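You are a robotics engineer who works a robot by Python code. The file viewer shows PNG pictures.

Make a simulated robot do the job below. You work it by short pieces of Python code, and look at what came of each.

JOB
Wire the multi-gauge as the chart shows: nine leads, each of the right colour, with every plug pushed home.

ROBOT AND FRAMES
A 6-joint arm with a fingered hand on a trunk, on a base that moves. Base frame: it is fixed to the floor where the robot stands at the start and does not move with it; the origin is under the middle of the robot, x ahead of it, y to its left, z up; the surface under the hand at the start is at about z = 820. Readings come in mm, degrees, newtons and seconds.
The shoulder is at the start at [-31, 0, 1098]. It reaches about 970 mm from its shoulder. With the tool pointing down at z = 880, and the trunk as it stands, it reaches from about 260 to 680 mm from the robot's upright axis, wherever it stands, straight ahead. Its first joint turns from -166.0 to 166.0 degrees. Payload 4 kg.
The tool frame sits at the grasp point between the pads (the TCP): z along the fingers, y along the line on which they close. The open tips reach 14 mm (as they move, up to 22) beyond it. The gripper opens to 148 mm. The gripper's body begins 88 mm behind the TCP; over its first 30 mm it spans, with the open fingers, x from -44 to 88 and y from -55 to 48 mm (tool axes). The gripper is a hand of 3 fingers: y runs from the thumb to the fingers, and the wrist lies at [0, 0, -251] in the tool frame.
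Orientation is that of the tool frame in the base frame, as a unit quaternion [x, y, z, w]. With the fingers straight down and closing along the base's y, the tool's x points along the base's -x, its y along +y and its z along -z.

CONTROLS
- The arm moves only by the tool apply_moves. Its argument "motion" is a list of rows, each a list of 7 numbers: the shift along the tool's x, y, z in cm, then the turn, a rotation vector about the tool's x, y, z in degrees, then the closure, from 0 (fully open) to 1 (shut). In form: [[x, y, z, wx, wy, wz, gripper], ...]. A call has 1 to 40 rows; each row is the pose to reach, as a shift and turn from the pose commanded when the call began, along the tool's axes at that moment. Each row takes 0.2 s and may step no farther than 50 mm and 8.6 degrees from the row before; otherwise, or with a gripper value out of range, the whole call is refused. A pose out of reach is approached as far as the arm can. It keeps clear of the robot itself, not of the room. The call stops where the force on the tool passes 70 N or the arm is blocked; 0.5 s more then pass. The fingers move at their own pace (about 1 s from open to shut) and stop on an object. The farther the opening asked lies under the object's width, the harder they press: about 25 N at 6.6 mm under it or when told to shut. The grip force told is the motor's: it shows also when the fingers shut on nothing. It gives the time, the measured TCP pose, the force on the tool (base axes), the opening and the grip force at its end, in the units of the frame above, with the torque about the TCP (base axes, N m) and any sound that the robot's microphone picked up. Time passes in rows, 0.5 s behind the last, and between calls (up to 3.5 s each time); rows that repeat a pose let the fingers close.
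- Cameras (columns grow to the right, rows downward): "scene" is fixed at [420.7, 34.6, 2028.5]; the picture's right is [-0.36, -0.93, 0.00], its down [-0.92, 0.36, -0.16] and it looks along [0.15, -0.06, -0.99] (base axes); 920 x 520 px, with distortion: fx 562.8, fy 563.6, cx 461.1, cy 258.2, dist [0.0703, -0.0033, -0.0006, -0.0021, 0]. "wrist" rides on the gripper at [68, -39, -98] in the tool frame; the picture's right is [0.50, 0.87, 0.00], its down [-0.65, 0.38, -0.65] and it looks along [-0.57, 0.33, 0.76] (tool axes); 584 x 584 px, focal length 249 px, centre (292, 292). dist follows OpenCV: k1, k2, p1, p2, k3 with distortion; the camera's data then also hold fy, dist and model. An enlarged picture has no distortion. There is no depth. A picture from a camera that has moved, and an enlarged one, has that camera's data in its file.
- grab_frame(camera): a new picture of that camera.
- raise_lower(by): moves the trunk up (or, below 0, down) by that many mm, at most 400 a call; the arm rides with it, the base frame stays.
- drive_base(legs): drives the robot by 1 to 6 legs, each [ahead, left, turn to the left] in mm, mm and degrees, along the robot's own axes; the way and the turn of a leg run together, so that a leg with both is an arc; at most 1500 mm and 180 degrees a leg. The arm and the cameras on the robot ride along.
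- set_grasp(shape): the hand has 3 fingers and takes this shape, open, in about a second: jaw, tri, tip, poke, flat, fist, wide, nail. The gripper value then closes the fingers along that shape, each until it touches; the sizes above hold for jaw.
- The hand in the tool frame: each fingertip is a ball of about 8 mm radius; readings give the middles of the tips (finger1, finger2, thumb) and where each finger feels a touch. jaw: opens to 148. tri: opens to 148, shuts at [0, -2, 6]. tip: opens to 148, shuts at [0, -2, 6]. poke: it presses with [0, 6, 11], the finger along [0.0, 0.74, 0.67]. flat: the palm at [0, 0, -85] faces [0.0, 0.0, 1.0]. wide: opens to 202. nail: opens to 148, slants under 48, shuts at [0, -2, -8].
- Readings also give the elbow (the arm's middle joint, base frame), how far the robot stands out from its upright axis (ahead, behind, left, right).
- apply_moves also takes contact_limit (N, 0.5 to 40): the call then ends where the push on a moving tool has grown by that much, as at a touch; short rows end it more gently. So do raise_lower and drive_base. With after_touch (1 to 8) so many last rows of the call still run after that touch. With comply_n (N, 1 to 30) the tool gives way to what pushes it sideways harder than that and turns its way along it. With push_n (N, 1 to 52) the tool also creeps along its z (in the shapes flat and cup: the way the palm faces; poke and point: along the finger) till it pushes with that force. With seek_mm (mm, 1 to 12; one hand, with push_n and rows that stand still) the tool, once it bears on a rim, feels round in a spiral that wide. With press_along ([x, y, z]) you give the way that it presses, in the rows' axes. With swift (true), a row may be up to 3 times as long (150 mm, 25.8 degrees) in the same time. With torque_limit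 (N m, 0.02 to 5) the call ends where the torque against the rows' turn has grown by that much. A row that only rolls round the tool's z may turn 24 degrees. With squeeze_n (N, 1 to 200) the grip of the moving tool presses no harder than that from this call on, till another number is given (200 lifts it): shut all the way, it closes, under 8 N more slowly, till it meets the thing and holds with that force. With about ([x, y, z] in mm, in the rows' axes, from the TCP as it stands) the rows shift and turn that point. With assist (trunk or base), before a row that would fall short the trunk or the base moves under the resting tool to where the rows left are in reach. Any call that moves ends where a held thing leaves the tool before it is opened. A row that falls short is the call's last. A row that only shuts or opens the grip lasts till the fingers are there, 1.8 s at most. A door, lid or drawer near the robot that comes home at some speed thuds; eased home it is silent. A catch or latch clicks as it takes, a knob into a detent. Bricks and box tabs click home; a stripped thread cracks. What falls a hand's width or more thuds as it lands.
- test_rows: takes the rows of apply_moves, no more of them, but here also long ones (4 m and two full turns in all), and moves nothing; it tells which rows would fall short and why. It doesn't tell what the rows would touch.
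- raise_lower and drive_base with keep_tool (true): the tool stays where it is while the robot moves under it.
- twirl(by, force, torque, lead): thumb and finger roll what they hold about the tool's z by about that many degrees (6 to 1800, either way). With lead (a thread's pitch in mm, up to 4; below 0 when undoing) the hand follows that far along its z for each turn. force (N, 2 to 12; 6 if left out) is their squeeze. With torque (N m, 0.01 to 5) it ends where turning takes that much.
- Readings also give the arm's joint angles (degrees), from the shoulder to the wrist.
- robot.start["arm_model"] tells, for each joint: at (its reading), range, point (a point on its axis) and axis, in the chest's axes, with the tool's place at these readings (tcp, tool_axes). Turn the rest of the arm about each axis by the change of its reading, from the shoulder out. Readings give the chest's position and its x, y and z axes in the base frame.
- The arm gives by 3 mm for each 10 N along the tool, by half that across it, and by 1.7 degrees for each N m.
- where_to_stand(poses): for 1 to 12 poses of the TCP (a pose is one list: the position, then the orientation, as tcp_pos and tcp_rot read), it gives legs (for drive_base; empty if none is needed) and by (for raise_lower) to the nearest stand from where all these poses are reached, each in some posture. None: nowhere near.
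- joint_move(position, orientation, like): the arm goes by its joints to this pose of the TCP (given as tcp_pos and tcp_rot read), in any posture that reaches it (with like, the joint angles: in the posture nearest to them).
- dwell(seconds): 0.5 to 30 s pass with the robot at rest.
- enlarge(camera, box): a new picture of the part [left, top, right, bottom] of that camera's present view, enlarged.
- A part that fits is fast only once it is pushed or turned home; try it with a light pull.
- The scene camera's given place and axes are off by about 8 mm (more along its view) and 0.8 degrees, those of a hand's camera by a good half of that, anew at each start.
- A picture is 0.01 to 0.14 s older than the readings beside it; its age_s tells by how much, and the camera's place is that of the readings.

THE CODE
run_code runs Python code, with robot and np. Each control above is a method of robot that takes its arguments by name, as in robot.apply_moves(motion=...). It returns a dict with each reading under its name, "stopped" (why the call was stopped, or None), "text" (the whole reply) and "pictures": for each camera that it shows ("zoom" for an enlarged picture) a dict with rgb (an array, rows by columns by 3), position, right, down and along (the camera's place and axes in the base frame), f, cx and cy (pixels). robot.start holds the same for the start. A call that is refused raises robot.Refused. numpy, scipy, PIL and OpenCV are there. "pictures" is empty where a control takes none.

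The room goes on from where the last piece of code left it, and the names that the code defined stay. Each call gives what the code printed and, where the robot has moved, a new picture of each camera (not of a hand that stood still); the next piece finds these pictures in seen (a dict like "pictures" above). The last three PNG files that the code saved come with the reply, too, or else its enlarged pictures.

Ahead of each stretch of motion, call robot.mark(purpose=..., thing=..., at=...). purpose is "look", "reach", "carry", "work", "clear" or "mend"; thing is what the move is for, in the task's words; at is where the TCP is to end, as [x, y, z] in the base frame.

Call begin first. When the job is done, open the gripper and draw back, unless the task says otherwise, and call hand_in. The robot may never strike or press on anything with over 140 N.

Request:
begin()

```text
The code runs in /workdir/runs/start0.
time_s: 0.0
tcp_pos: [353.5, -287.5, 1136.1]
tcp_rot: [-0.001, 1.0, 0.0, 0.001]
wrist_force: [0.0, 0.0, -0.7]
moment: [0.0, 0.05, -0.02]
finger_gap: 147.6
gripper_force: 0.0
shape: jaw
fingertips: [[70.5, 40.8, 5.8], [-70.7, 41.2, 6.5], [0.7, -81.5, 6.5]]
joint angles: [40.6, 8.8, 0.0, 90.8, 6.0, 73.7, -132.0]
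elbow: [96.2, -64.8, 1446.0]
trunk travel left (down, up): [-250.0, 67.0]
robot x, y, heading: [-1.7, -5.7, 0.0]
stands out: [436.0, 293.0, 354.0, 379.0]
chest position: [-59.3, -0.3, 1102.8]
chest axes: [[0.988, 0.0, -0.1541], [0.0, 1.0, 0.0], [0.1541, 0.0, 0.988]]
at 0 s; pictures: scene, wrist
```

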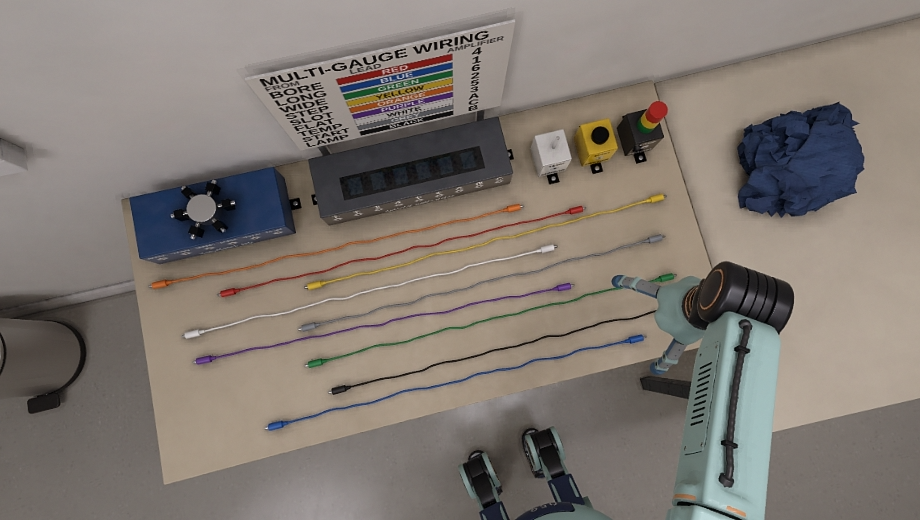

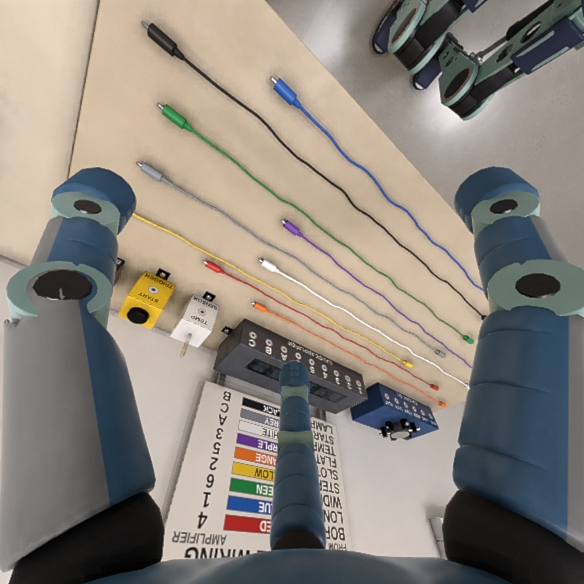

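```python
import os, json
print(robot.start.keys())
for k,v in robot.start.items():
    if k not in ('pictures','text'): print(k, v)
for k,v in robot.start['pictures'].items():
    print(k, {a:b for a,b in v.items() if a!='rgb'})
from PIL import Image
def sv(name, rgb): Image.fromarray(np.asarray(rgb).astype(np.uint8)).save(name)
r1=robot.enlarge(camera='scene', box=[240,0,530,165]); 
r2=robot.enlarge(camera='scene', box=[300,105,530,235]);
r3=robot.enlarge(camera='scene', box=[120,155,320,275]);
print({a:b for a,b in r1['pictures']['zoom'].items() if a!='rgb'}, r1['pictures']['zoom']['rgb'].shape)
```

```text
dict_keys(['stopped', 'text', 'time_s', 'tcp_pos', 'tcp_rot', 'wrist_force', 'moment', 'finger_gap', 'gripper_force', 'shape', 'fingertips', 'joint angles', 'elbow', 'trunk travel left (down, up)', 'robot x, y, heading', 'stands out', 'chest position', 'chest axes', 'pictures', 'arm_model'])
stopped None
time_s 0.0
tcp_pos [353.5, -287.5, 1136.1]
tcp_rot [-0.001, 1.0, 0.0, 0.001]
wrist_force [0.0, 0.0, -0.7]
moment [0.0, 0.05, -0.02]
finger_gap 147.6
gripper_force 0.0
shape jaw
fingertips [[70.5, 40.8, 5.8], [-70.7, 41.2, 6.5], [0.7, -81.5, 6.5]]
joint angles [40.6, 8.8, 0.0, 90.8, 6.0, 73.7, -132.0]
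elbow [96.2, -64.8, 1446.0]
trunk travel left (down, up) [-250.0, 67.0]
robot x, y, heading [-1.7, -5.7, 0.0]
stands out [436.0, 293.0, 354.0, 379.0]
chest position [-59.3, -0.3, 1102.8]
chest axes [[0.988, 0.0, -0.1541], [0.0, 1.0, 0.0], [0.1541, 0.0, 0.988]]
arm_model {'at': [40.64, 8.77, 0.0, 90.83, 6.03, 73.7, -132.01], 'range': [[-164.0, 164.0], [-84.0, 118.0], [0.0, 0.0], [2.0, 147.0], [-164.0, 164.0], [-115.0, 115.0], [-172.0, 172.0]], 'point': [[30.0, 0.0, -167.5], [30.0, 0.0, 0.0], [43.0, -11.2, 111.0], [101.8, -61.7, 364.2], [189.4, -136.8, 383.3], [365.2, -287.7, 344.1], [376.1, -287.7, 274.9]], 'axis': [[0.0, 0.0, -1.0], [0.6513, 0.7588, 0.0], [0.0, 0.0, 0.0], [0.6513, 0.7588, 0.0], [0.7482, -0.6422, -0.1668], [0.661, 0.7432, 0.1036], [0.1548, 0.0, -0.9879]], 'slides': [False, False, False, False, False, False, False], 'tcp': [404.0, -287.7, 96.4], 'tool_axes': [[-0.9879, -0.0002, -0.1548], [-0.0002, 1.0, -0.0001], [0.1548, 0.0, -0.9879]]}
scene {'position': array([ 420.7,   34.6, 2028.5]), 'right': array([-0.3646, -0.9312,  0.    ]), 'down': array([-0.919 ,  0.3598, -0.1613]), 'along': array([ 0.1502, -0.0588, -0.9869]), 'f': 562.8, 'cx': 461.1, 'cy': 258.2, 'fy': 563.6, 'dist': array([ 0.0703, -0.0033, -0.0006, -0.0021,  0.    ]), 'model': 'radial', 'age_s': 0.12}
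wrist {'position': array([ 285. , -328.5, 1233.5]), 'right': array([-5.009e-01,  8.655e-01, -5.000e-04]), 'down': array([0.6541, 0.379 , 0.6546]), 'along': array([ 0.5667,  0.3275, -0.7561]), 'f': 249.3, 'cx': 292.0, 'cy': 292.0, 'age_s': 0.035}
{'position': array([ 420.7,   34.6, 2028.5]), 'right': array([-0.3646, -0.9312,  0.    ]), 'down': array([-0.919 ,  0.3598, -0.1613]), 'along': array([ 0.1502, -0.0588, -0.9869]), 'f': 1795.7, 'cx': 697.6, 'cy': 810.1, 'age_s': 0.12} (518, 920, 3)
at 0 s; pictures: 002_zoom.png, 003_zoom.png, 004_zoom.png
```

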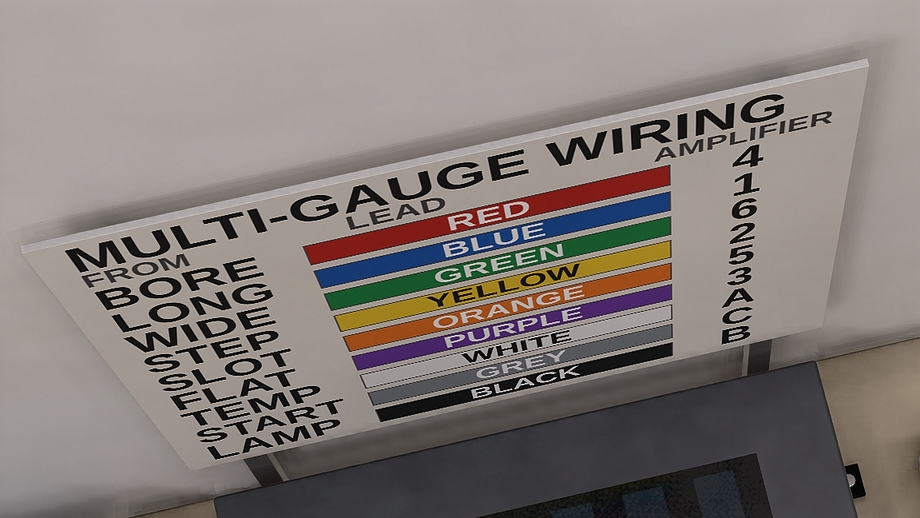

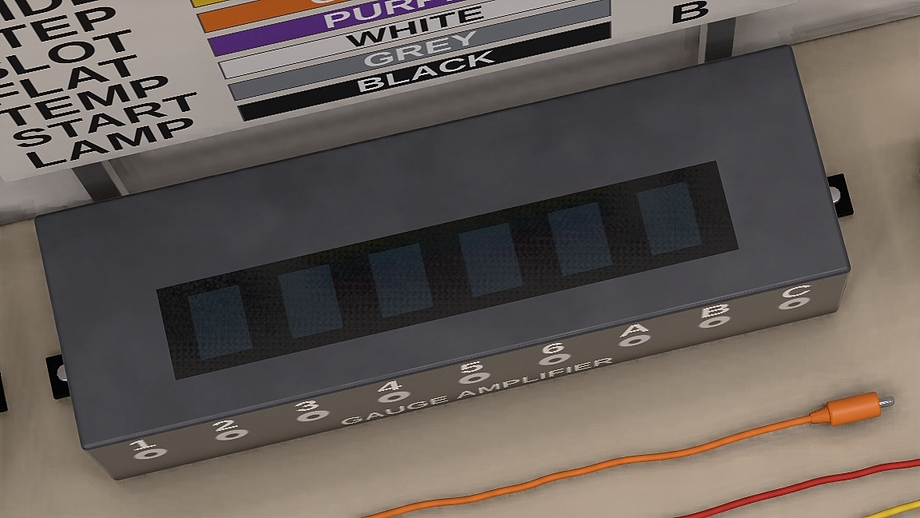

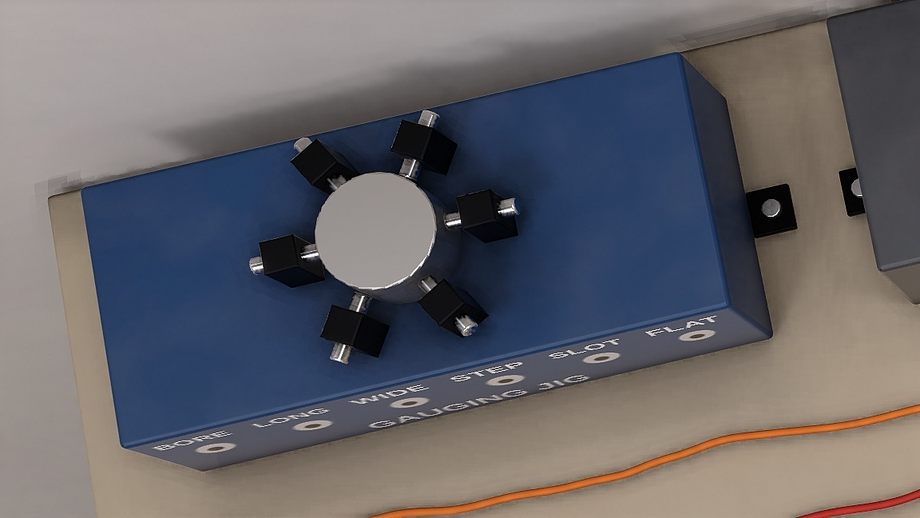

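```python
Z={}
Z['chart']=r1['pictures']['zoom'];Z['amp']=r2['pictures']['zoom'];Z['jig']=r3['pictures']['zoom']
Z['small']=robot.enlarge(camera='scene', box=[520,95,680,190])['pictures']['zoom']
Z['pl']=robot.enlarge(camera='scene', box=[140,265,360,440])['pictures']['zoom']
Z['pr']=robot.enlarge(camera='scene', box=[490,185,700,355])['pictures']['zoom']
for k in Z: print(k,Z[k]['rgb'].shape,Z[k]['f'],Z[k]['cx'],Z[k]['cy'])
```

```text
chart (518, 920, 3) 1795.7 697.6 810.1
amp (518, 920, 3) 2256.3 642.3 609.4
jig (518, 920, 3) 2449.0 1486.4 444.6
small (518, 920, 3) 3083.6 -295.1 886.8
pl (518, 920, 3) 1682.1 1077.5 -20.1
pr (518, 920, 3) 1717.8 54.8 222.8
at 0 s; pictures: 005_zoom.png, 006_zoom.png, 007_zoom.png
```

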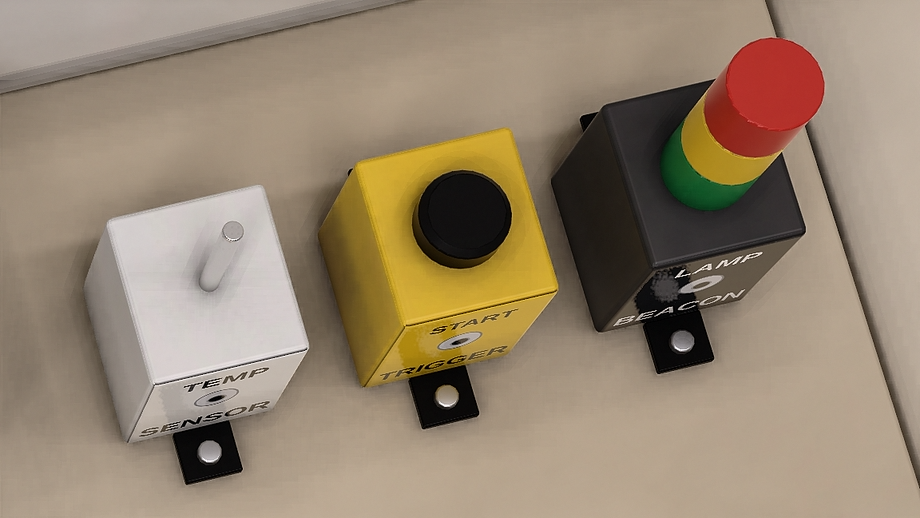

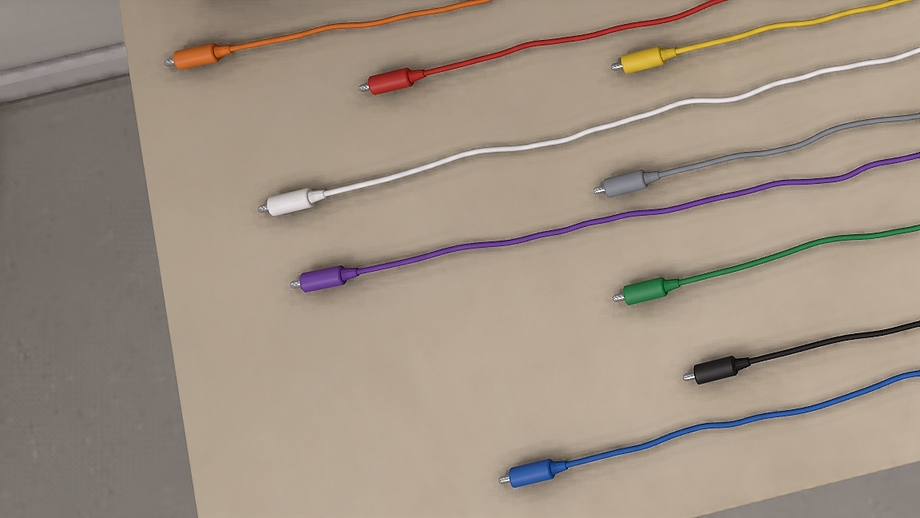

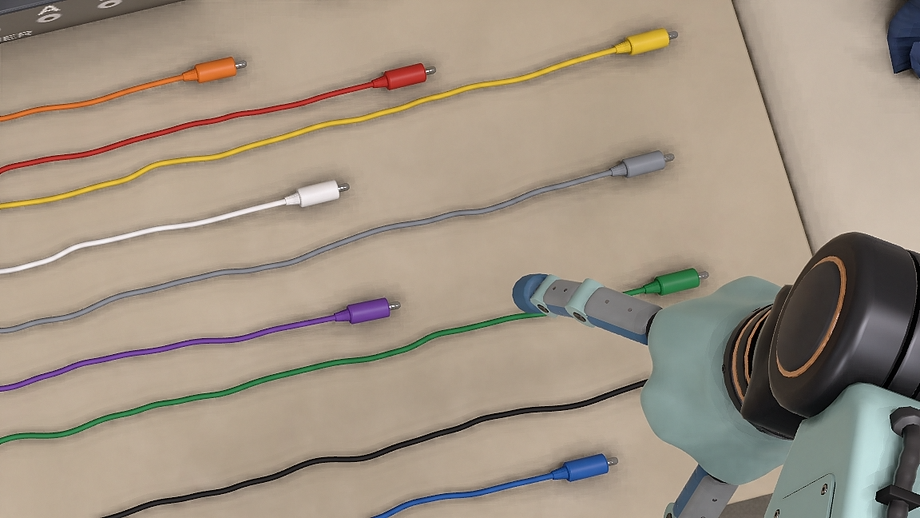

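```python
Z['w_small']=robot.enlarge(camera='wrist', box=[100,240,240,380])['pictures']['zoom']
Z['w_amp']=robot.enlarge(camera='wrist', box=[210,290,370,450])['pictures']['zoom']
Z['w_jig']=robot.enlarge(camera='wrist', box=[345,350,455,460])['pictures']['zoom']
for k in Z: print(k,Z[k]['rgb'].shape,Z[k]['f'],Z[k]['cx'],Z[k]['cy'])
```

```text
chart (518, 920, 3) 1795.7 697.6 810.1
amp (518, 920, 3) 2256.3 642.3 609.4
jig (518, 920, 3) 2449.0 1486.4 444.6
small (518, 920, 3) 3083.6 -295.1 886.8
pl (518, 920, 3) 1682.1 1077.5 -20.1
pr (518, 920, 3) 1717.8 54.8 222.8
w_small (584, 584, 3) 1039.9 800.9 216.9
w_amp (584, 584, 3) 909.9 299.3 7.3
w_jig (584, 584, 3) 1323.5 -281.4 -307.9
at 0 s; pictures: 008_zoom.png, 009_zoom.png, 010_zoom.png
```

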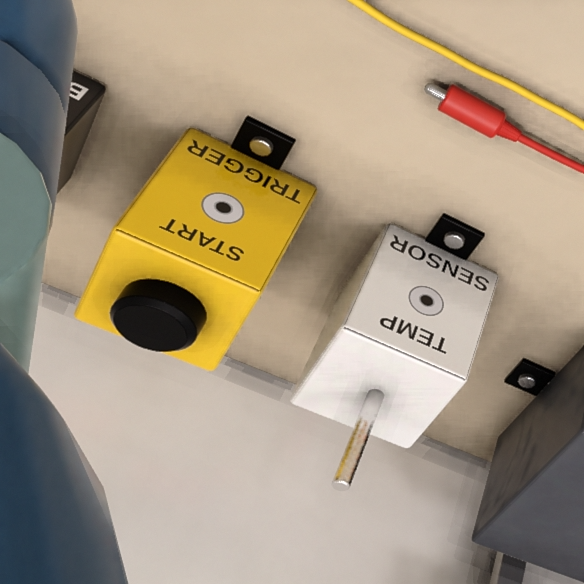

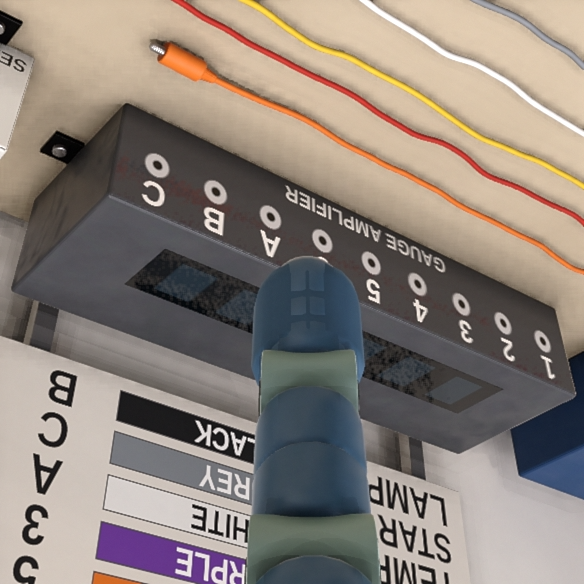

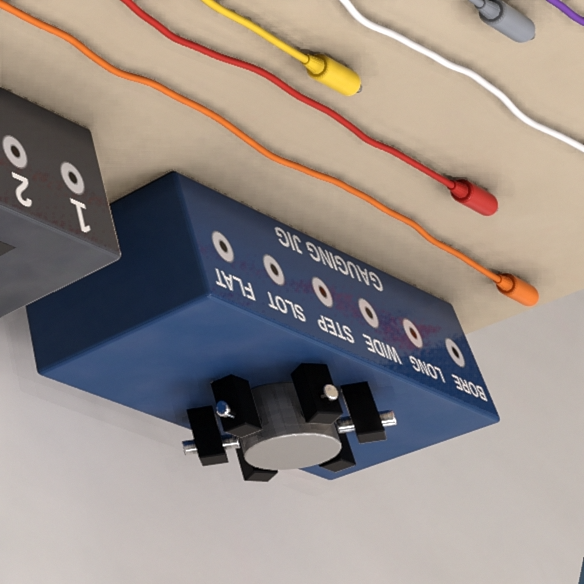

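```python
import cv2
from scipy.spatial.transform import Rotation as Rot
np.set_printoptions(precision=2,suppress=True,linewidth=150)
def ray(p,u,v):
    if 'dist' in p and p.get('dist') is not None:
        K=np.array([[p['f'],0,p['cx']],[0,p.get('fy',p['f']),p['cy']],[0,0,1.]])
        x,y=cv2.undistortPoints(np.array([[[u,v]]],float),K,np.array(p['dist'],float))[0,0]
    else:
        x=(u-p['cx'])/p['f'];y=(v-p['cy'])/p['f']
    d=np.array(p['along'])+x*np.array(p['right'])+y*np.array(p['down'])
    return np.array(p['position'],float),d/np.linalg.norm(d)
def onz(p,u,v,z):
    o,d=ray(p,u,v);return o+d*(z-o[2])/d[2]
def proj(p,X):
    d=np.array(X,float)-p['position'];x=d@p['right']/(d@p['along']);y=d@p['down']/(d@p['along'])
    if 'dist' in p and p.get('dist') is not None:
        k1,k2,p1,p2,k3=p['dist'];r2=x*x+y*y;c=1+k1*r2+k2*r2*r2+k3*r2**3
        x,y=x*c+2*p1*x*y+p2*(r2+2*x*x),y*c+p1*(r2+2*y*y)+2*p2*x*y
    return np.array([p['cx']+p['f']*x,p['cy']+p.get('fy',p['f'])*y])
def tri(obs):
    A=np.zeros((3,3));b=np.zeros(3);R=[]
    for p,u,v in obs:
        o,d=ray(p,u,v);M=np.eye(3)-np.outer(d,d);A+=M;b+=M@o;R.append((o,M))
    X=np.linalg.solve(A,b);return X,[round(float(np.linalg.norm(M@(X-o))),1) for o,M in R]
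S0=robot.start['pictures']['scene'];W0=robot.start['pictures']['wrist']
pts={
'1':[('amp',150,454),('w_amp',543,341)],'2':[('amp',231,435),('w_amp',503,323)],'3':[('amp',312,416),('w_amp',461,304)],'4':[('amp',393,397),('w_amp',417,284)],
'5':[('amp',474,378),('w_amp',371,263)],'6':[('amp',554,359),('w_amp',322,240)],'A':[('amp',634,341),('w_amp',270,217)],'B':[('amp',714,322),('w_amp',215,192)],'C':[('amp',793,303),('w_amp',157,165)],
'BORE':[('jig',215,448),('w_jig',455,352)],'LONG':[('jig',312,425),('w_jig',413,333)],'WIDE':[('jig',409,403),('w_jig',368,313)],'STEP':[('jig',505,380),('w_jig',322,291)],'SLOT':[('jig',601,358),('w_jig',274,269)],'FLAT':[('jig',696,336),('w_jig',223,246)],
'TEMP':[('small',217,398),('w_small',426,301)],'START':[('small',460,342),('w_small',223,207)],
'boltT':[('small',209,451),('w_small',454,241)],'boltS':[('small',446,396),('w_small',261,146)],
'ampTFR':[('amp',850,270),('w_amp',97,181)],'ampBFR':[('amp',836,312),('w_amp',126,104)],
'jigTFR':[('jig',728,305),('w_jig',210,295)],'jigBFR':[('jig',772,337),('w_jig',176,171)],'jigTBR':[('jig',680,53),('w_jig',38,371)],
'tempTFL':[('small',153,385),('w_small',467,379)],'tempTFR':[('small',309,349),('w_small',344,327)],
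'redR':[('pr',405,76),('w_small',472,110)],'orR':[('pr',215,69),('w_amp',184,62)],'orL':[('pl',195,57),('w_jig',519,290)],'redL':[('pl',389,82),('w_jig',476,198)],'yelL':[('pl',642,60),('w_jig',338,76)]
}
for k,o in pts.items():
    print(k,*tri([(Z[a],u,v) for a,u,v in o]))
print('table corners')
for uv in [(122,199),(164,484),(654,80),(712,265),(640,376)]: print(onz(S0,*uv,820))
```

```text
1 [772.04 177.71 859.42] [0.3, 0.3]
2 [766.62 133.88 859.  ] [0.8, 0.8]
3 [761.11  89.91 858.61] [1.2, 1.2]
4 [755.45  45.82 858.35] [1.6, 1.6]
5 [749.55   1.69 858.36] [1.8, 1.8]
6 [744.23 -42.25 857.24] [2.1, 2.1]
A [738.21 -86.4  857.53] [2.8, 2.8]
B [ 732.55 -130.68  857.29] [3.2, 3.2]
C [ 727.18 -174.73  856.38] [3.5, 3.5]
BORE [819.99 538.52 859.79] [1.3, 1.3]
LONG [813.69 491.44 860.05] [1.2, 1.2]
WIDE [807.4  444.21 860.12] [0.7, 0.7]
STEP [801.4  397.69 859.46] [0.8, 0.8]
SLOT [794.89 350.75 859.62] [0.6, 0.6]
FLAT [788.78 304.08 859.53] [0.2, 0.2]
TEMP [ 709.41 -299.63  857.55] [4.9, 4.9]
START [ 695.01 -399.87  857.79] [6.1, 6.1]
boltT [ 699.01 -297.99  820.76] [4.7, 4.7]
boltS [ 684.79 -398.7   820.87] [6.1, 6.1]
ampTFR [ 727.81 -207.94  881.35] [6.4, 6.4]
ampBFR [ 723.96 -202.54  818.4 ] [4.4, 4.4]
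jigTFR [785.86 277.07 895.73] [0.4, 0.4]
jigBFR [786.1  277.76 821.04] [0.6, 0.6]
jigTBR [912.61 258.76 895.67] [0.2, 0.2]
tempTFL [ 714.49 -268.31  892.31] [4.3, 4.3]
tempTFR [ 705.47 -330.28  893.45] [5.0, 5.0]
redR [ 614.9  -317.31  817.11] [4.3, 4.3]
orR [ 668.65 -188.27  820.77] [2.4, 2.4]
orL [781.23 574.97 826.06] [1.7, 1.7]
redL [713.42 450.59 825.72] [1.5, 1.5]
yelL [661.9  276.48 826.3 ] [1.8, 1.8]
table corners
[990.6  595.12 820.  ]
[396.64 676.59 820.  ]
[ 824.94 -592.8   820.  ]
[ 394.21 -533.91  820.  ]
[ 236.64 -294.68  820.  ]
at 0 s; pictures: none, as the robot has not moved
```

```python
Z['w_blue']=robot.enlarge(camera='wrist', box=[240,50,337,147])['pictures']['zoom']
Z['s_blue']=robot.enlarge(camera='scene', box=[560,280,713,367])['pictures']['zoom']
Z['w_black']=robot.enlarge(camera='wrist', box=[120,0,217,97])['pictures']['zoom']
for k in ['w_blue','s_blue','w_black']: print(k,Z[k]['rgb'].shape,Z[k]['f'],Z[k]['cx'],Z[k]['cy'])
```

```text
w_blue (584, 584, 3) 1500.9 313.1 1457.0
s_blue (518, 920, 3) 3359.5 -578.2 -129.0
w_black (584, 584, 3) 1500.9 1035.5 1758.0
at 0 s; pictures: 011_zoom.png, 012_zoom.png, 013_zoom.png
```

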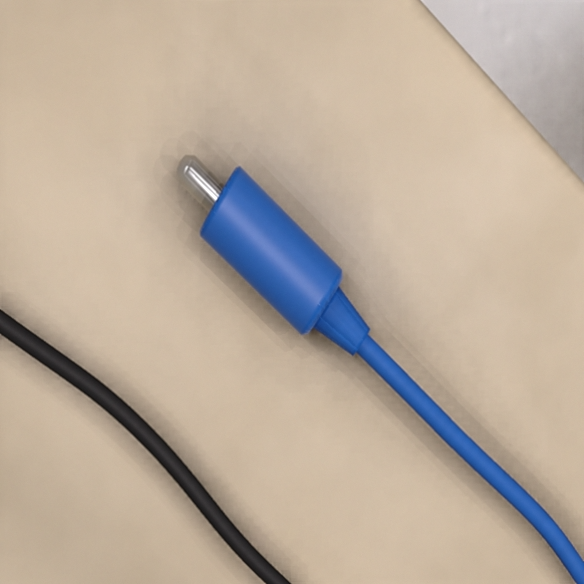

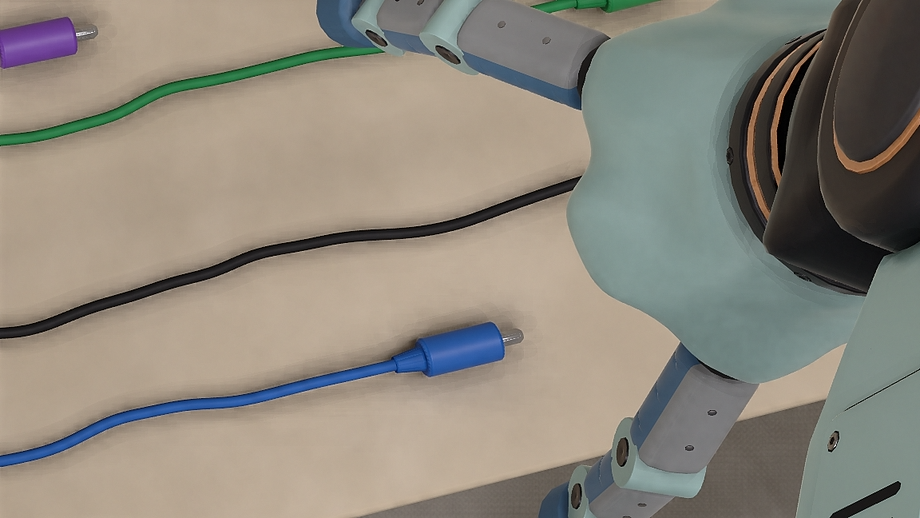

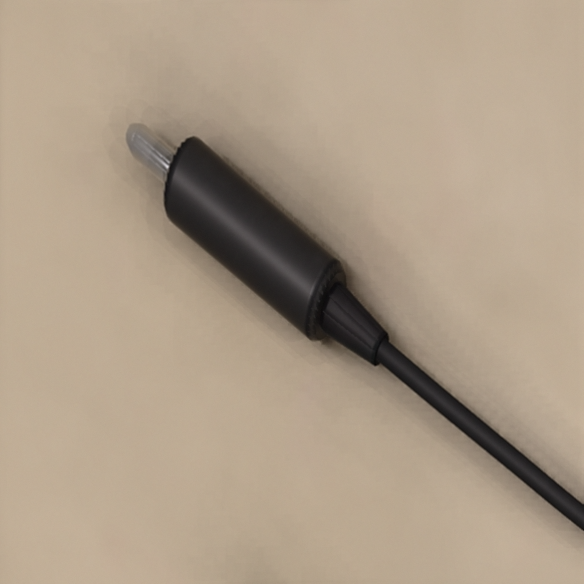

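```python
zc=827
p=Z['s_blue']
a=[onz(p,*uv,zc) for uv in [(524,336),(500,341),(422,357),(395,364),(459,329),(467,368)]]
print([round(np.linalg.norm(a[i]-a[i+1]),1) for i in range(5)], a)
p=Z['w_blue']
a=[onz(p,*uv,zc) for uv in [(184,156),(221,200),(325,308),(362,342),(291,220),(254,284)]]
print([round(np.linalg.norm(a[i]-a[i+1]),1) for i in range(5)], a)
p=Z['w_black']
a=[onz(p,*uv,zc) for uv in [(130,126),(180,178),(328,300),(381,349)]]
print([round(np.linalg.norm(a[i]-a[i+1]),1) for i in range(3)], a)
Z['s_hand']=robot.enlarge(camera='scene', box=[570,265,790,389])['pictures']['zoom']
print(robot.start['text'])
```

```text
[np.float64(8.8), np.float64(28.5), np.float64(10.0), np.float64(26.3), np.float64(13.8)] [array([ 305.67, -339.83,  827.  ]), array([ 307.17, -331.19,  827.  ]), array([ 312.12, -303.16,  827.  ]), array([ 313.36, -293.25,  827.  ]), array([ 316.31, -319.39,  827.  ]), array([ 302.79, -316.41,  827.  ])]
[np.float64(10.0), np.float64(28.1), np.float64(10.0), np.float64(25.6), np.float64(13.2)] [array([ 298.15, -351.68,  827.  ]), array([ 300.47, -341.91,  827.  ]), array([ 305.04, -314.2 ,  827.  ]), array([ 306.09, -304.24,  827.  ]), array([ 295.98, -327.75,  827.  ]), array([ 309.12, -329.39,  827.  ])]
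[np.float64(9.5), np.float64(28.0), np.float64(10.9)] [array([ 328.67, -496.57,  827.  ]), array([ 331.04, -487.4 ,  827.  ]), array([ 333.9 , -459.54,  827.  ]), array([ 335.75, -448.85,  827.  ])]
time_s: 0.0
tcp_pos: [353.5, -287.5, 1136.1]
tcp_rot: [-0.001, 1.0, 0.0, 0.001]
wrist_force: [0.0, 0.0, -0.7]
moment: [0.0, 0.05, -0.02]
finger_gap: 147.6
gripper_force: 0.0
shape: jaw
fingertips: [[70.5, 40.8, 5.8], [-70.7, 41.2, 6.5], [0.7, -81.5, 6.5]]
joint angles: [40.6, 8.8, 0.0, 90.8, 6.0, 73.7, -132.0]
elbow: [96.2, -64.8, 1446.0]
trunk travel left (down, up): [-250.0, 67.0]
robot x, y, heading: [-1.7, -5.7, 0.0]
stands out: [436.0, 293.0, 354.0, 379.0]
chest position: [-59.3, -0.3, 1102.8]
chest axes: [[0.988, 0.0, -0.1541], [0.0, 1.0, 0.0], [0.1541, 0.0, 0.988]]
at 0 s; pictures: 014_zoom.png
```

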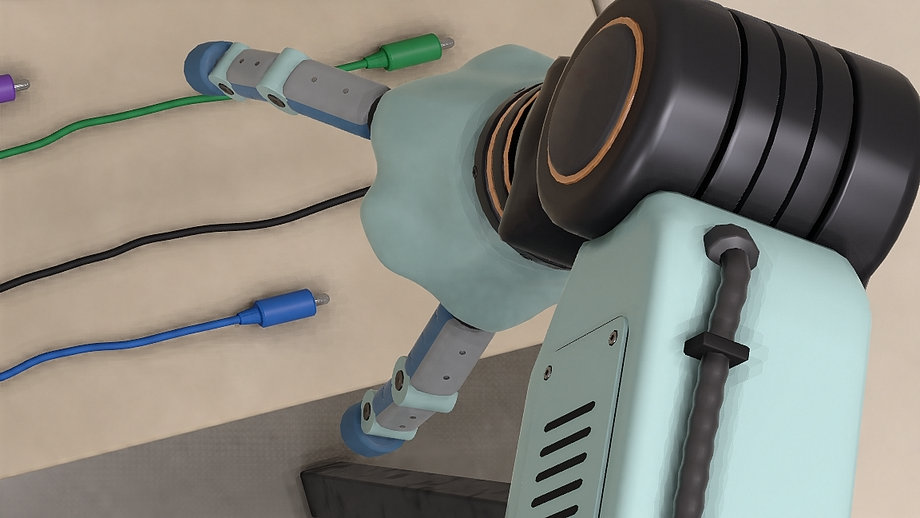

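```python
from scipy.optimize import least_squares
AM=robot.start['arm_model']
q0=np.array(AM['at']);QR=np.array(AM['range']);AP=np.array(AM['point']);AX=np.array(AM['axis'])
Rt0=np.array(AM['tool_axes']).T;pt0=np.array(AM['tcp'])
def fk_chest(q,pts=False):
    R=np.eye(3);t=np.zeros(3);P=[]
    for i in range(7):
        P.append(R@AP[i]+t)
        if i==2: continue
        Ri=Rot.from_rotvec(AX[i]/np.linalg.norm(AX[i])*np.radians(q[i]-q0[i])).as_matrix()
        t=t+R@(AP[i]-Ri@AP[i]);R=R@Ri
    return (R@pt0+t,R@Rt0,P) if pts else (R@pt0+t,R@Rt0)
def chest_of(r): return np.array(r['chest position']),np.array(r['chest axes']).T
c0=chest_of(robot.start)
p,R=fk_chest(q0);print(c0[0]+c0[1]@p, c0[1]@R)
ang=np.radians(-7.25);U=np.array([np.cos(ang),np.sin(ang),0]);V=np.array([-np.sin(ang),np.cos(ang),0]);UP=np.array([0,0,1.])
def uv(X): return np.array([X@U,X@V,X[2]])
def xyz(u,v,z): return u*U+v*V+z*UP
# plug body ends (front, rear) in the zooms
PL={'orangeL':('pl',(177,61),(215,54)),'redL':('pl',(370,86),(409,77)),'yellowL':('pl',(623,64),(662,56)),'whiteL':('pl',(269,206),(309,198)),'greyL':('pl',(606,188),(645,180)),'purpleL':('pl',(302,282),(342,275)),'greenL':('pl',(625,296),(665,287)),'blackL':('pl',(695,374),(736,365)),'blueL':('pl',(511,478),(552,469)),
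'orangeR':('pr',(235,66),(196,73)),'redR':('pr',(425,72),(386,81)),'yellowR':('pr',(668,37),(630,45)),'whiteR':('pr',(339,189),(299,197)),'greyR':('pr',(665,159),(625,167)),'purpleR':('pr',(388,307),(349,314)),'greenR':('pr',(697,276),(659,285)),'blueR':('pr',(607,463),(567,471))}
PP={}
for k,(z,a,b) in PL.items():
    A=onz(Z[z],*a,826.5);B=onz(Z[z],*b,826.5);d=uv(A-B);PP[k]=(A,(A-B)/np.linalg.norm(A-B))
    print(k,uv(A),round(np.degrees(np.arctan2(d[1],d[0])),1),round(np.linalg.norm(d),1))
A=onz(Z['w_black'],180,178,826.5)+[7,11,0];PP['blackR']=(A,-V);print(uv(A))
for px in [(122,199),(164,484),(654,80),(712,265),(640,376)]: print(uv(onz(S0,*px,820)))
for z in (600,750,850,950): print('torso front',z,onz(S0,545,503,z))
print('wheels',onz(S0,475,452,80),onz(S0,540,428,80), onz(W0,372,40,80),onz(W0,450,115,80))
Z['body']=robot.enlarge(camera='scene', box=[420,390,660,520])['pictures']['zoom']
Z['wbody']=robot.enlarge(camera='wrist', box=[350,0,584,234])['pictures']['zoom']
```

```text
[ 354.71 -288.   1135.79] [[-1. -0.  0.]
 [-0.  1.  0.]
 [-0. -0. -1.]]
orangeL [704.19 681.24 826.5 ] 86.5 27.4
redL [652.57 549.99 826.5 ] 89.1 28.3
yellowL [623.83 370.95 826.5 ] 87.6 28.4
whiteL [585.94 634.59 826.5 ] 87.3 28.5
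greyL [540.06 400.51 826.5 ] 87.5 28.0
purpleL [527.87 621.04 826.5 ] 85.8 28.2
greenL [462.9  402.66 826.5 ] 88.5 28.5
blackL [398.56 366.12 826.5 ] 88.1 29.0
blueL [360.98 503.98 826.5 ] 88.0 28.7
orangeR [ 682.71 -114.24  826.5 ] -93.7 28.6
redR [ 645.05 -245.63  826.5 ] -90.9 29.0
yellowR [ 627.19 -422.93  826.5 ] -92.0 28.4
whiteR [ 577.75 -162.53  826.5 ] -92.7 29.2
greyR [ 541.92 -393.93  826.5 ] -92.7 29.4
purpleR [ 488.06 -173.17  826.5 ] -94.0 28.0
greenR [ 455.99 -390.6   826.5 ] -90.9 27.9
blueR [ 346.41 -290.55  826.5 ] -93.0 28.5
[ 395.54 -430.11  826.5 ]
[907.57 715.37 820.  ]
[308.08 721.24 820.  ]
[ 893.15 -483.95  820.  ]
[ 458.44 -479.9   820.  ]
[ 271.93 -262.46  820.  ]
torso front 600 [ 18.03 -22.1  600.  ]
torso front 750 [ 60.31 -16.15 750.  ]
torso front 850 [ 88.5  -12.18 850.  ]
torso front 950 [116.69  -8.21 950.  ]
wheels [ 98.13 111.18  80.  ] [  89.88 -117.84   80.  ] [  77.38 -147.8    80.  ] [ 81.76 244.81  80.  ]
at 0 s; pictures: 015_zoom.png, 016_zoom.png
```

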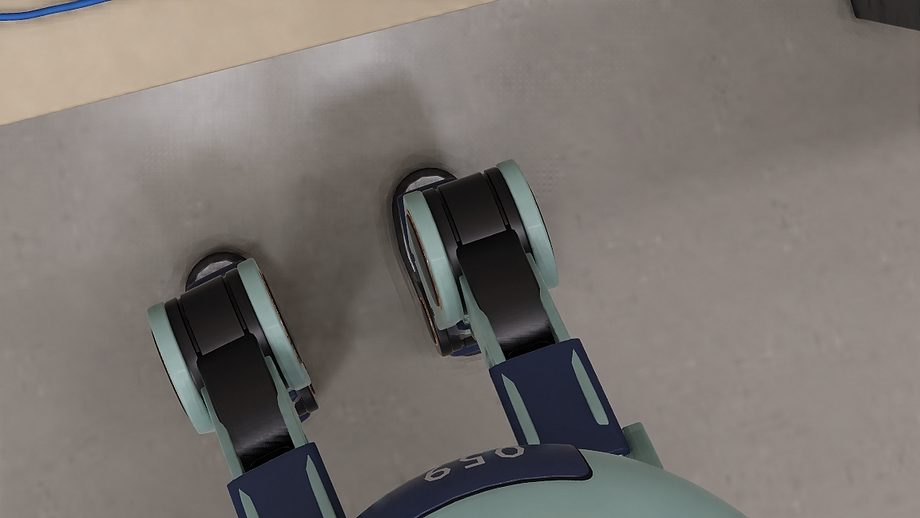

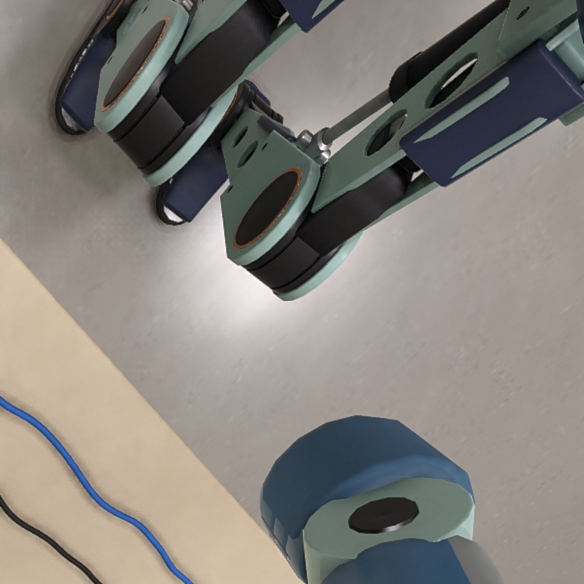

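```python
def toolR(d,th,third='thumb',roll=0):
    d=np.array(d,float);d[2]=0;d/=np.linalg.norm(d);th=np.radians(th)
    z=d*np.sin(th)-UP*np.cos(th);t=d*np.cos(th)+UP*np.sin(th)
    y=-t;x=np.cross(y,z);R=np.c_[x,y,z]
    if third=='f1': R=R@Rot.from_euler('z',-120,degrees=True).as_matrix()
    if roll: R=Rot.from_rotvec(d*np.radians(roll)).as_matrix()@R
    return R
R=toolR(U,60,'f1');print(R@np.array([.866,.5,0]))
idx=[0,1,3,4,5,6]
def ik(p,R,chest,seed):
    pc=chest[1].T@(p-chest[0]);Rc=chest[1].T@R
    def f(x):
        q=np.zeros(7);q[idx]=x;a,b=fk_chest(q)
        return np.r_[a-pc,200*Rot.from_matrix(b@Rc.T).as_rotvec()]
    s=least_squares(f,np.clip(np.array(seed,float)[idx],QR[idx,0]+.1,QR[idx,1]-.1),bounds=(QR[idx,0],QR[idx,1]),max_nfev=60)
    q=np.zeros(7);q[idx]=s.x;return q,np.linalg.norm(s.fun)
SV={'1':273.7,'2':229.4,'3':185.1,'4':140.8,'5':96.4,'6':52.1,'A':7.7,'B':-36.7,'C':-81.1,'BORE':637.7,'LONG':590.3,'WIDE':542.9,'STEP':495.6,'SLOT':448.3,'FLAT':401.,'TEMP':-207.7,'START':-309.,'LAMP':-410.}
def chest_at(u,v,hd,dz=0):
    Rz=Rot.from_euler('z',hd,degrees=True).as_matrix()
    return xyz(u,v,0)+Rz@(c0[0]-[-1.7,-5.7,0])+[0,0,dz],Rz@c0[1]
def test_stand(u,v,hd,dz=0,th=60):
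    ch=chest_at(u,v,hd,dz)
    for k,(A,d) in PP.items():
        seed=[0,20,0,80,80 if k[-1]=='L' else -80,-80,0]
        best=min([ik(A-d*22+[0,0,11],toolR(d,th),ch,[0,20,0,80,s,-80,0]) for s in (80,-80)],key=lambda a:a[1]+abs(a[0][6])*1e-3)
        print(k,best[0].round(0),round(best[1],1))
    for k in ['BORE','STEP','FLAT','1','3','5','A','C','TEMP','LAMP']:
        best=min([ik(xyz(724,SV[k],870),toolR(U,th),ch,[0,20,0,80,s,-30,-s]) for s in (60,-60)],key=lambda a:a[1]+(a[0][5]>0))
        print(k,best[0].round(0),round(best[1],1))
test_stand(130,130,-7.25)
```

```text
[ 0.5  -0.06  0.87]
orangeL [-27.  68.   0.  54.  78.  47.  62.] 0.0
redL [-17.  55.   0.  83.  85.  53.  40.] 0.0
yellowL [ 0. 49.  0. 98. 79. 62. 27.] 0.0
whiteL [-28.  53.   0.  92. 101.  46.  31.] 0.0
greyL [ -3.  44.   0. 116.  89.  59.  13.] 0.0
purpleL [-30.  48.   0. 106. 113.  47.  18.] 0.0
greenL [ -4.  41.   0. 129.  95.  59.   1.] 0.0
blackL [  2.  41.   0. 140.  96.  61. -12.] 0.0
blueL [-26.  42.   0. 141. 124.  62. -13.] 0.0
orangeR [  1.  57.   0.  77. -69.  68. -41.] 0.0
redR [ 14.  54.   0.  85. -82.  56. -38.] 0.0
yellowR [ 30.  62.   0.  69. -85.  47. -50.] 0.0
whiteR [  7.  48.   0. 103. -82.  60. -24.] 0.0
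greyR [ 32.  53.   0.  92. -99.  46. -31.] 0.0
purpleR [  9.  43.   0. 119. -90.  58. -10.] 0.0
greenR [  37.   48.    0.  110. -118.   47.  -13.] 0.0
blueR [  34.   43.    0.  135. -125.   59.    8.] 0.0
blackR [  46.   47.    0.  113. -132.   46.   -6.] 0.0
BORE [-50.  63.   0.  63.  85. -46. 121.] 0.0
STEP [-41.  50.   0.  93.  61. -44. 145.] 0.0
FLAT [-33.  44.   0. 106.  45. -45. 158.] 0.0
1 [-18.  40.   0. 117.  24. -47. 170.] 0.0
3 [ -8.  38.   0. 121.  14. -47. 172.] 10.4
5 [   7.   38.    0.  121.  -13.  -47. -172.] 12.0
A [  17.   39.    0.  118.  -22.  -48. -171.] 0.0
C [  28.   42.    0.  111.  -37.  -46. -163.] 0.0
TEMP [  40.   49.    0.   96.  -58.  -45. -148.] 0.0
LAMP [  53.   70.    0.   49.  -93.  -48. -110.] 0.0
at 0 s; pictures: none, as the robot has not moved
```

```python
def test_stand(u,v,hd,dz=0,th=60):
    ch=chest_at(u,v,hd,dz)
    for k,(A,d) in PP.items():
        s=-100 if k[-1]=='L' else 100
        best=min([ik(A-d*22+[0,0,11],toolR(d,th,'f1'),ch,[0,50,0,80,s,-50,q7]) for q7 in (80,-80)],key=lambda a:a[1])
        print(k,best[0].round(0),round(best[1],1))
    for k in ['BORE','STEP','FLAT','1','3','5','A','C','TEMP','LAMP']:
        best=min([ik(xyz(724,SV[k],870),toolR(U,th,'f1'),ch,[0,50,0,80,0,-30,q7]) for q7 in (60,-60)],key=lambda a:a[1]+(a[0][5]>0))
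        print(k,best[0].round(0),round(best[1],1))
test_stand(110,125,0)
print(xyz(110,125,0))
```

```text
orangeL [ -20.   72.    0.   43. -106.  -49.  130.] 0.0
redL [-10.  57.   0.  77. -97. -54. 104.] 0.0
yellowL [   7.   51.    0.   93. -101.  -63.   90.] 0.0
whiteL [-21.  54.   0.  86. -82. -46.  96.] 0.0
greyL [  3.  45.   0. 111. -91. -60.  77.] 0.0
purpleL [-23.  49.   0. 101. -70. -47.  82.] 0.0
greenL [  2.  42.   0. 125. -85. -60.  65.] 0.0
blackL [  7.  41.   0. 137. -84. -62.  53.] 0.0
blueL [-19.  42.   0. 137. -58. -61.  51.] 0.0
orangeR [  7.  60.   0.  71. 114. -69.  16.] 0.0
redR [ 20.  56.   0.  81. 101. -57.  19.] 0.0
yellowR [ 36.  64.   0.  65. 100. -48.   6.] 0.0
whiteR [ 13.  49.   0.  99. 102. -60.  33.] 0.0
greyR [ 37.  54.   0.  89.  85. -47.  26.] 0.0
purpleR [ 15.  44.   0. 116.  94. -58.  47.] 0.0
greenR [ 42.  49.   0. 107.  67. -46.  44.] 0.0
blueR [ 38.  43.   0. 133.  59. -57.  66.] 0.0
blackR [ 51.  48.   0. 112.  52. -46.  52.] 0.0
BORE [-42.  66.   0.  56.  89. -45.  -5.] 0.0
STEP [-33.  51.   0.  88.  63. -42.  22.] 0.0
FLAT [-25.  45.   0. 101.  47. -42.  36.] 0.0
1 [-12.  41.   0. 113.  25. -44.  50.] 0.0
3 [ -1.  39.   0. 117.  10. -45.  57.] 0.0
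5 [ 11.  39.   0. 118.  -6. -46.  64.] 0.0
A [ 22.  41.   0. 115. -21. -45.  70.] 0.0
C [ 33.  43.   0. 108. -36. -44.  78.] 0.0
TEMP [ 45.  50.   0.  93. -57. -43.  94.] 0.0
LAMP [ 58.  72.   0.  46. -94. -47. 132.] 0.0
[124.9  110.12   0.  ]
at 0 s; pictures: none, as the robot has not moved
```

```python
LOG=[]
def show(r,keys=('stopped','tcp_pos','wrist_force','moment','finger_gap','gripper_force','fingertips','joint angles')):
    global last
    last=r;LOG.append(r)
    print(' | '.join(f"{k}: {r.get(k)}" for k in keys), '| uv',uv(np.array(r['tcp_pos'])))
    extra=[l for l in r['text'].split('\n') if not any(l.startswith(k) for k in ('time_s','tcp_','wrist_force','moment','finger_gap','gripper_force','shape','fingertips','joint angles','elbow','trunk travel','robot x','stands out','chest '))]
    if extra: print('   ',extra)
    return r
robot.mark(purpose='reach',thing='orange lead, right plug',at=[480,-172,1136])
r=show(robot.drive_base(legs=[[127,115,0]]))
print(r['text'])
```

```text
stopped: None | tcp_pos: [479.8, -173.1, 1135.0] | wrist_force: [-0.3, 0.8, 0.9] | moment: [-0.01, 0.01, -0.01] | finger_gap: 147.6 | gripper_force: 0.0 | fingertips: [[70.5, 40.8, 5.8], [-70.7, 41.2, 6.5], [0.7, -81.5, 6.5]] | joint angles: [40.6, 8.8, 0.0, 90.8, 6.0, 73.7, -132.0] | uv [ 497.81 -111.17 1135.  ]
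time_s: 2.0
tcp_pos: [479.8, -173.1, 1135.0]
tcp_rot: [0.0, 1.0, 0.0, 0.001]
wrist_force: [-0.3, 0.8, 0.9]
moment: [-0.01, 0.01, -0.01]
finger_gap: 147.6
gripper_force: 0.0
shape: jaw
fingertips: [[70.5, 40.8, 5.8], [-70.7, 41.2, 6.5], [0.7, -81.5, 6.5]]
joint angles: [40.6, 8.8, 0.0, 90.8, 6.0, 73.7, -132.0]
elbow: [221.5, 55.0, 1447.2]
trunk travel left (down, up): [-250.0, 67.0]
robot x, y, heading: [126.2, 117.9, -0.2]
stands out: [437.0, 292.0, 355.0, 378.0]
chest position: [65.3, 116.8, 1102.7]
chest axes: [[0.988, -0.0024, -0.1547], [0.0024, 1.0, -0.0004], [0.1547, 0.0001, 0.988]]
at 2 s; pictures: scene, wrist
```

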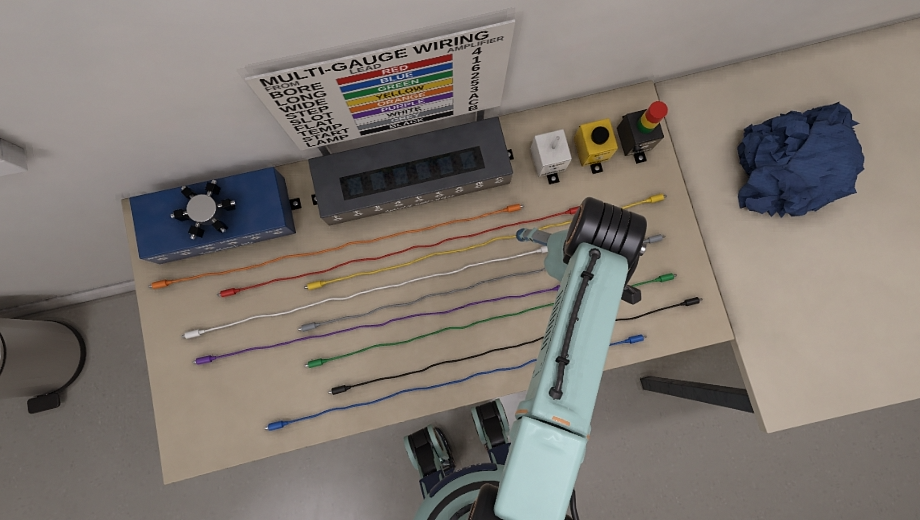

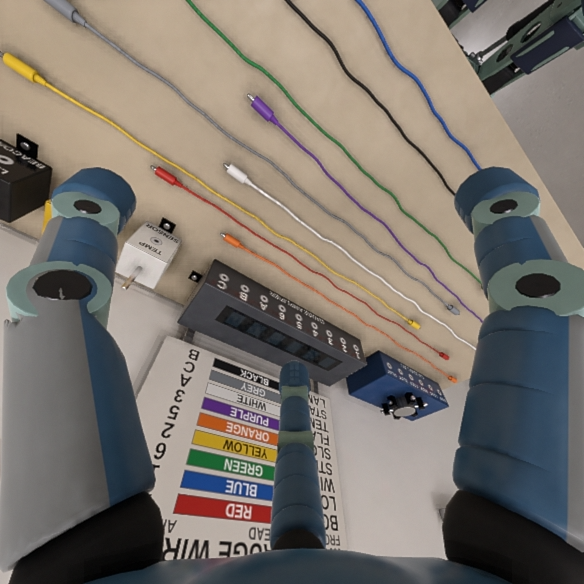

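```python
def pose_of(r): return np.array(r['tcp_pos'],float),Rot.from_quat(r['tcp_rot']).as_matrix()
def zoom(cam,box,name=None):
    p=robot.enlarge(camera=cam,box=[int(b) for b in box])['pictures']['zoom']
    if cam=='wrist': p['tool']=pose_of(last)
    if name: Z[name]=p
    return p
for k in ['w_small','w_amp','w_jig','w_blue','w_black']: Z[k]['tool']=pose_of(robot.start)
W0['tool']=pose_of(robot.start)
W1=seen['wrist'];W1['tool']=pose_of(last)
zoom('scene',[560,230,713,317],'s_cam')
zoom('wrist',[205,225,365,385],'w1_amp')
zoom('wrist',[350,310,460,420],'w1_jig')
for p in (W0,W1):
    t,R=p['tool'];print(R.T@(p['position']-t),R.T@p['right'],R.T@p['down'],R.T@p['along'])
```

```text
[ 68.39 -40.86 -97.54] [ 0.5   0.87 -0.  ] [-0.66  0.38 -0.65] [-0.57  0.33  0.76]
[ 68.9  -39.9  -99.24] [ 0.5   0.87 -0.  ] [-0.66  0.38 -0.65] [-0.57  0.33  0.76]
at 2 s; pictures: 019_zoom.png, 020_zoom.png, 021_zoom.png
```

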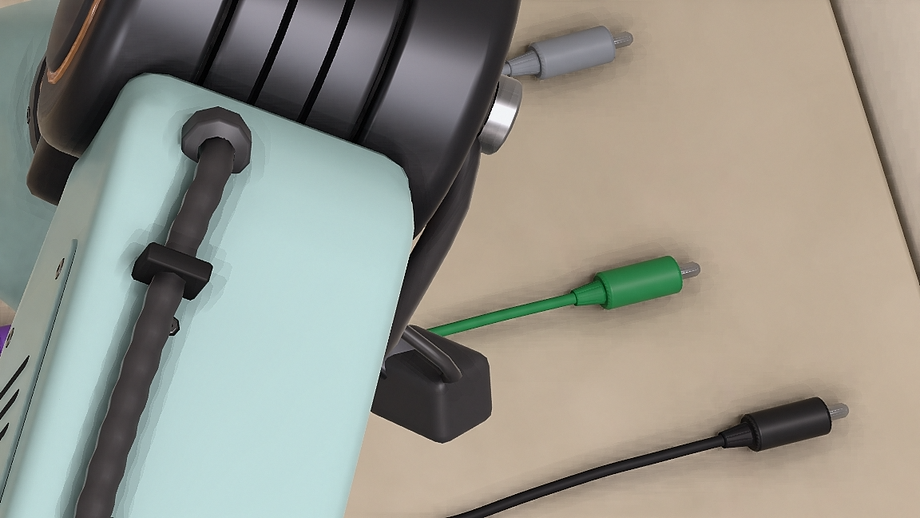

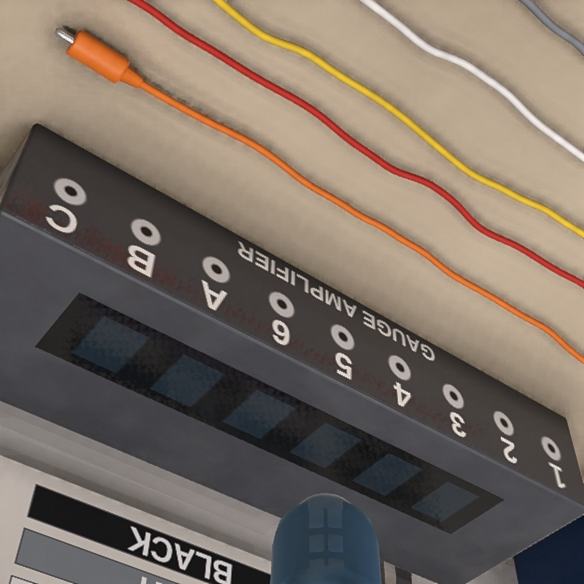

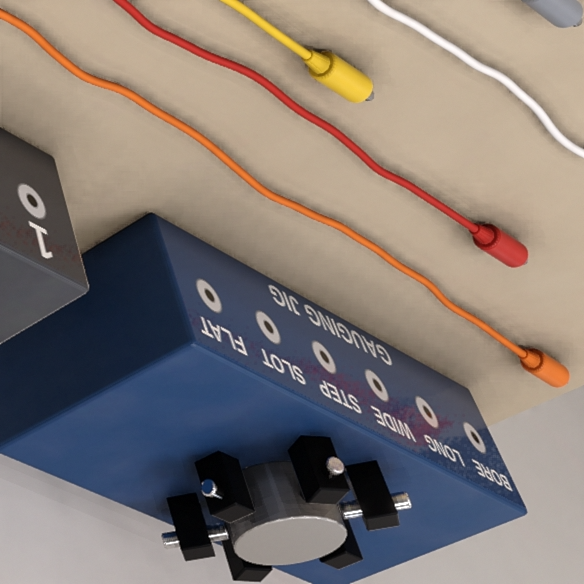

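```python
TH=60
def fkw(q,ch,pts=False):
    p,R,P=fk_chest(q,True)
    return (ch[0]+ch[1]@p,ch[1]@R,[ch[0]+ch[1]@x for x in P]) if pts else (ch[0]+ch[1]@p,ch[1]@R)
A,d=PP['orangeR']
Rg=toolR(d,TH,'f1');pre=xyz(655,-35,960)
ch=chest_of(last);qa=np.array(last['joint angles'])
qb,e=ik(pre,Rg,ch,[7,60,0,71,114,-69,16]);print(qb,e)
tips=np.array([[71,41,6],[-71,41,6],[0,-82,6],[68,-39,-98]])
for s in np.linspace(0,1,11):
    p,R=fkw(qa+(qb-qa)*s,ch)
    T=np.array([uv(p+R@t) for t in tips])
    l=(p-pose_of(last)[0]);n=(pre-pose_of(last)[0]);n/=np.linalg.norm(n)
    print(round(s,1),uv(p),'maxu',T[:,0].max().round(),'minz',T[:,2].min().round(),'off line',np.linalg.norm(l-n*(l@n)).round())
```

```text
[  1.9   42.99   0.    82.38 118.1  -75.17  12.91] 4.227700649228525e-12
0.0 [ 496.78 -110.   1135.46] maxu 562.0 minz 1129.0 off line 1.0
0.1 [ 594.21  -85.68 1117.96] maxu 669.0 minz 1097.0 off line 60.0
0.2 [ 680.62  -64.46 1114.9 ] maxu 754.0 minz 1087.0 off line 123.0
0.3 [ 750.96  -52.39 1118.82] maxu 811.0 minz 1071.0 off line 178.0
0.4 [ 801.74  -51.58 1121.33] maxu 838.0 minz 1056.0 off line 217.0
0.5 [ 830.72  -60.03 1115.35] maxu 875.0 minz 1042.0 off line 236.0
0.6 [ 836.68  -72.42 1097.02] maxu 892.0 minz 1024.0 off line 231.0
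0.7 [ 819.57  -81.8  1066.65] maxu 873.0 minz 1003.0 off line 201.0
0.8 [ 780.88  -81.45 1028.67] maxu 821.0 minz 976.0 off line 150.0
0.9 [724.11 -66.52 990.36] maxu 784.0 minz 947.0 off line 81.0
1.0 [655.04 -34.98 959.97] maxu 727.0 minz 921.0 off line 0.0
at 2 s; pictures: none, as the robot has not moved
```

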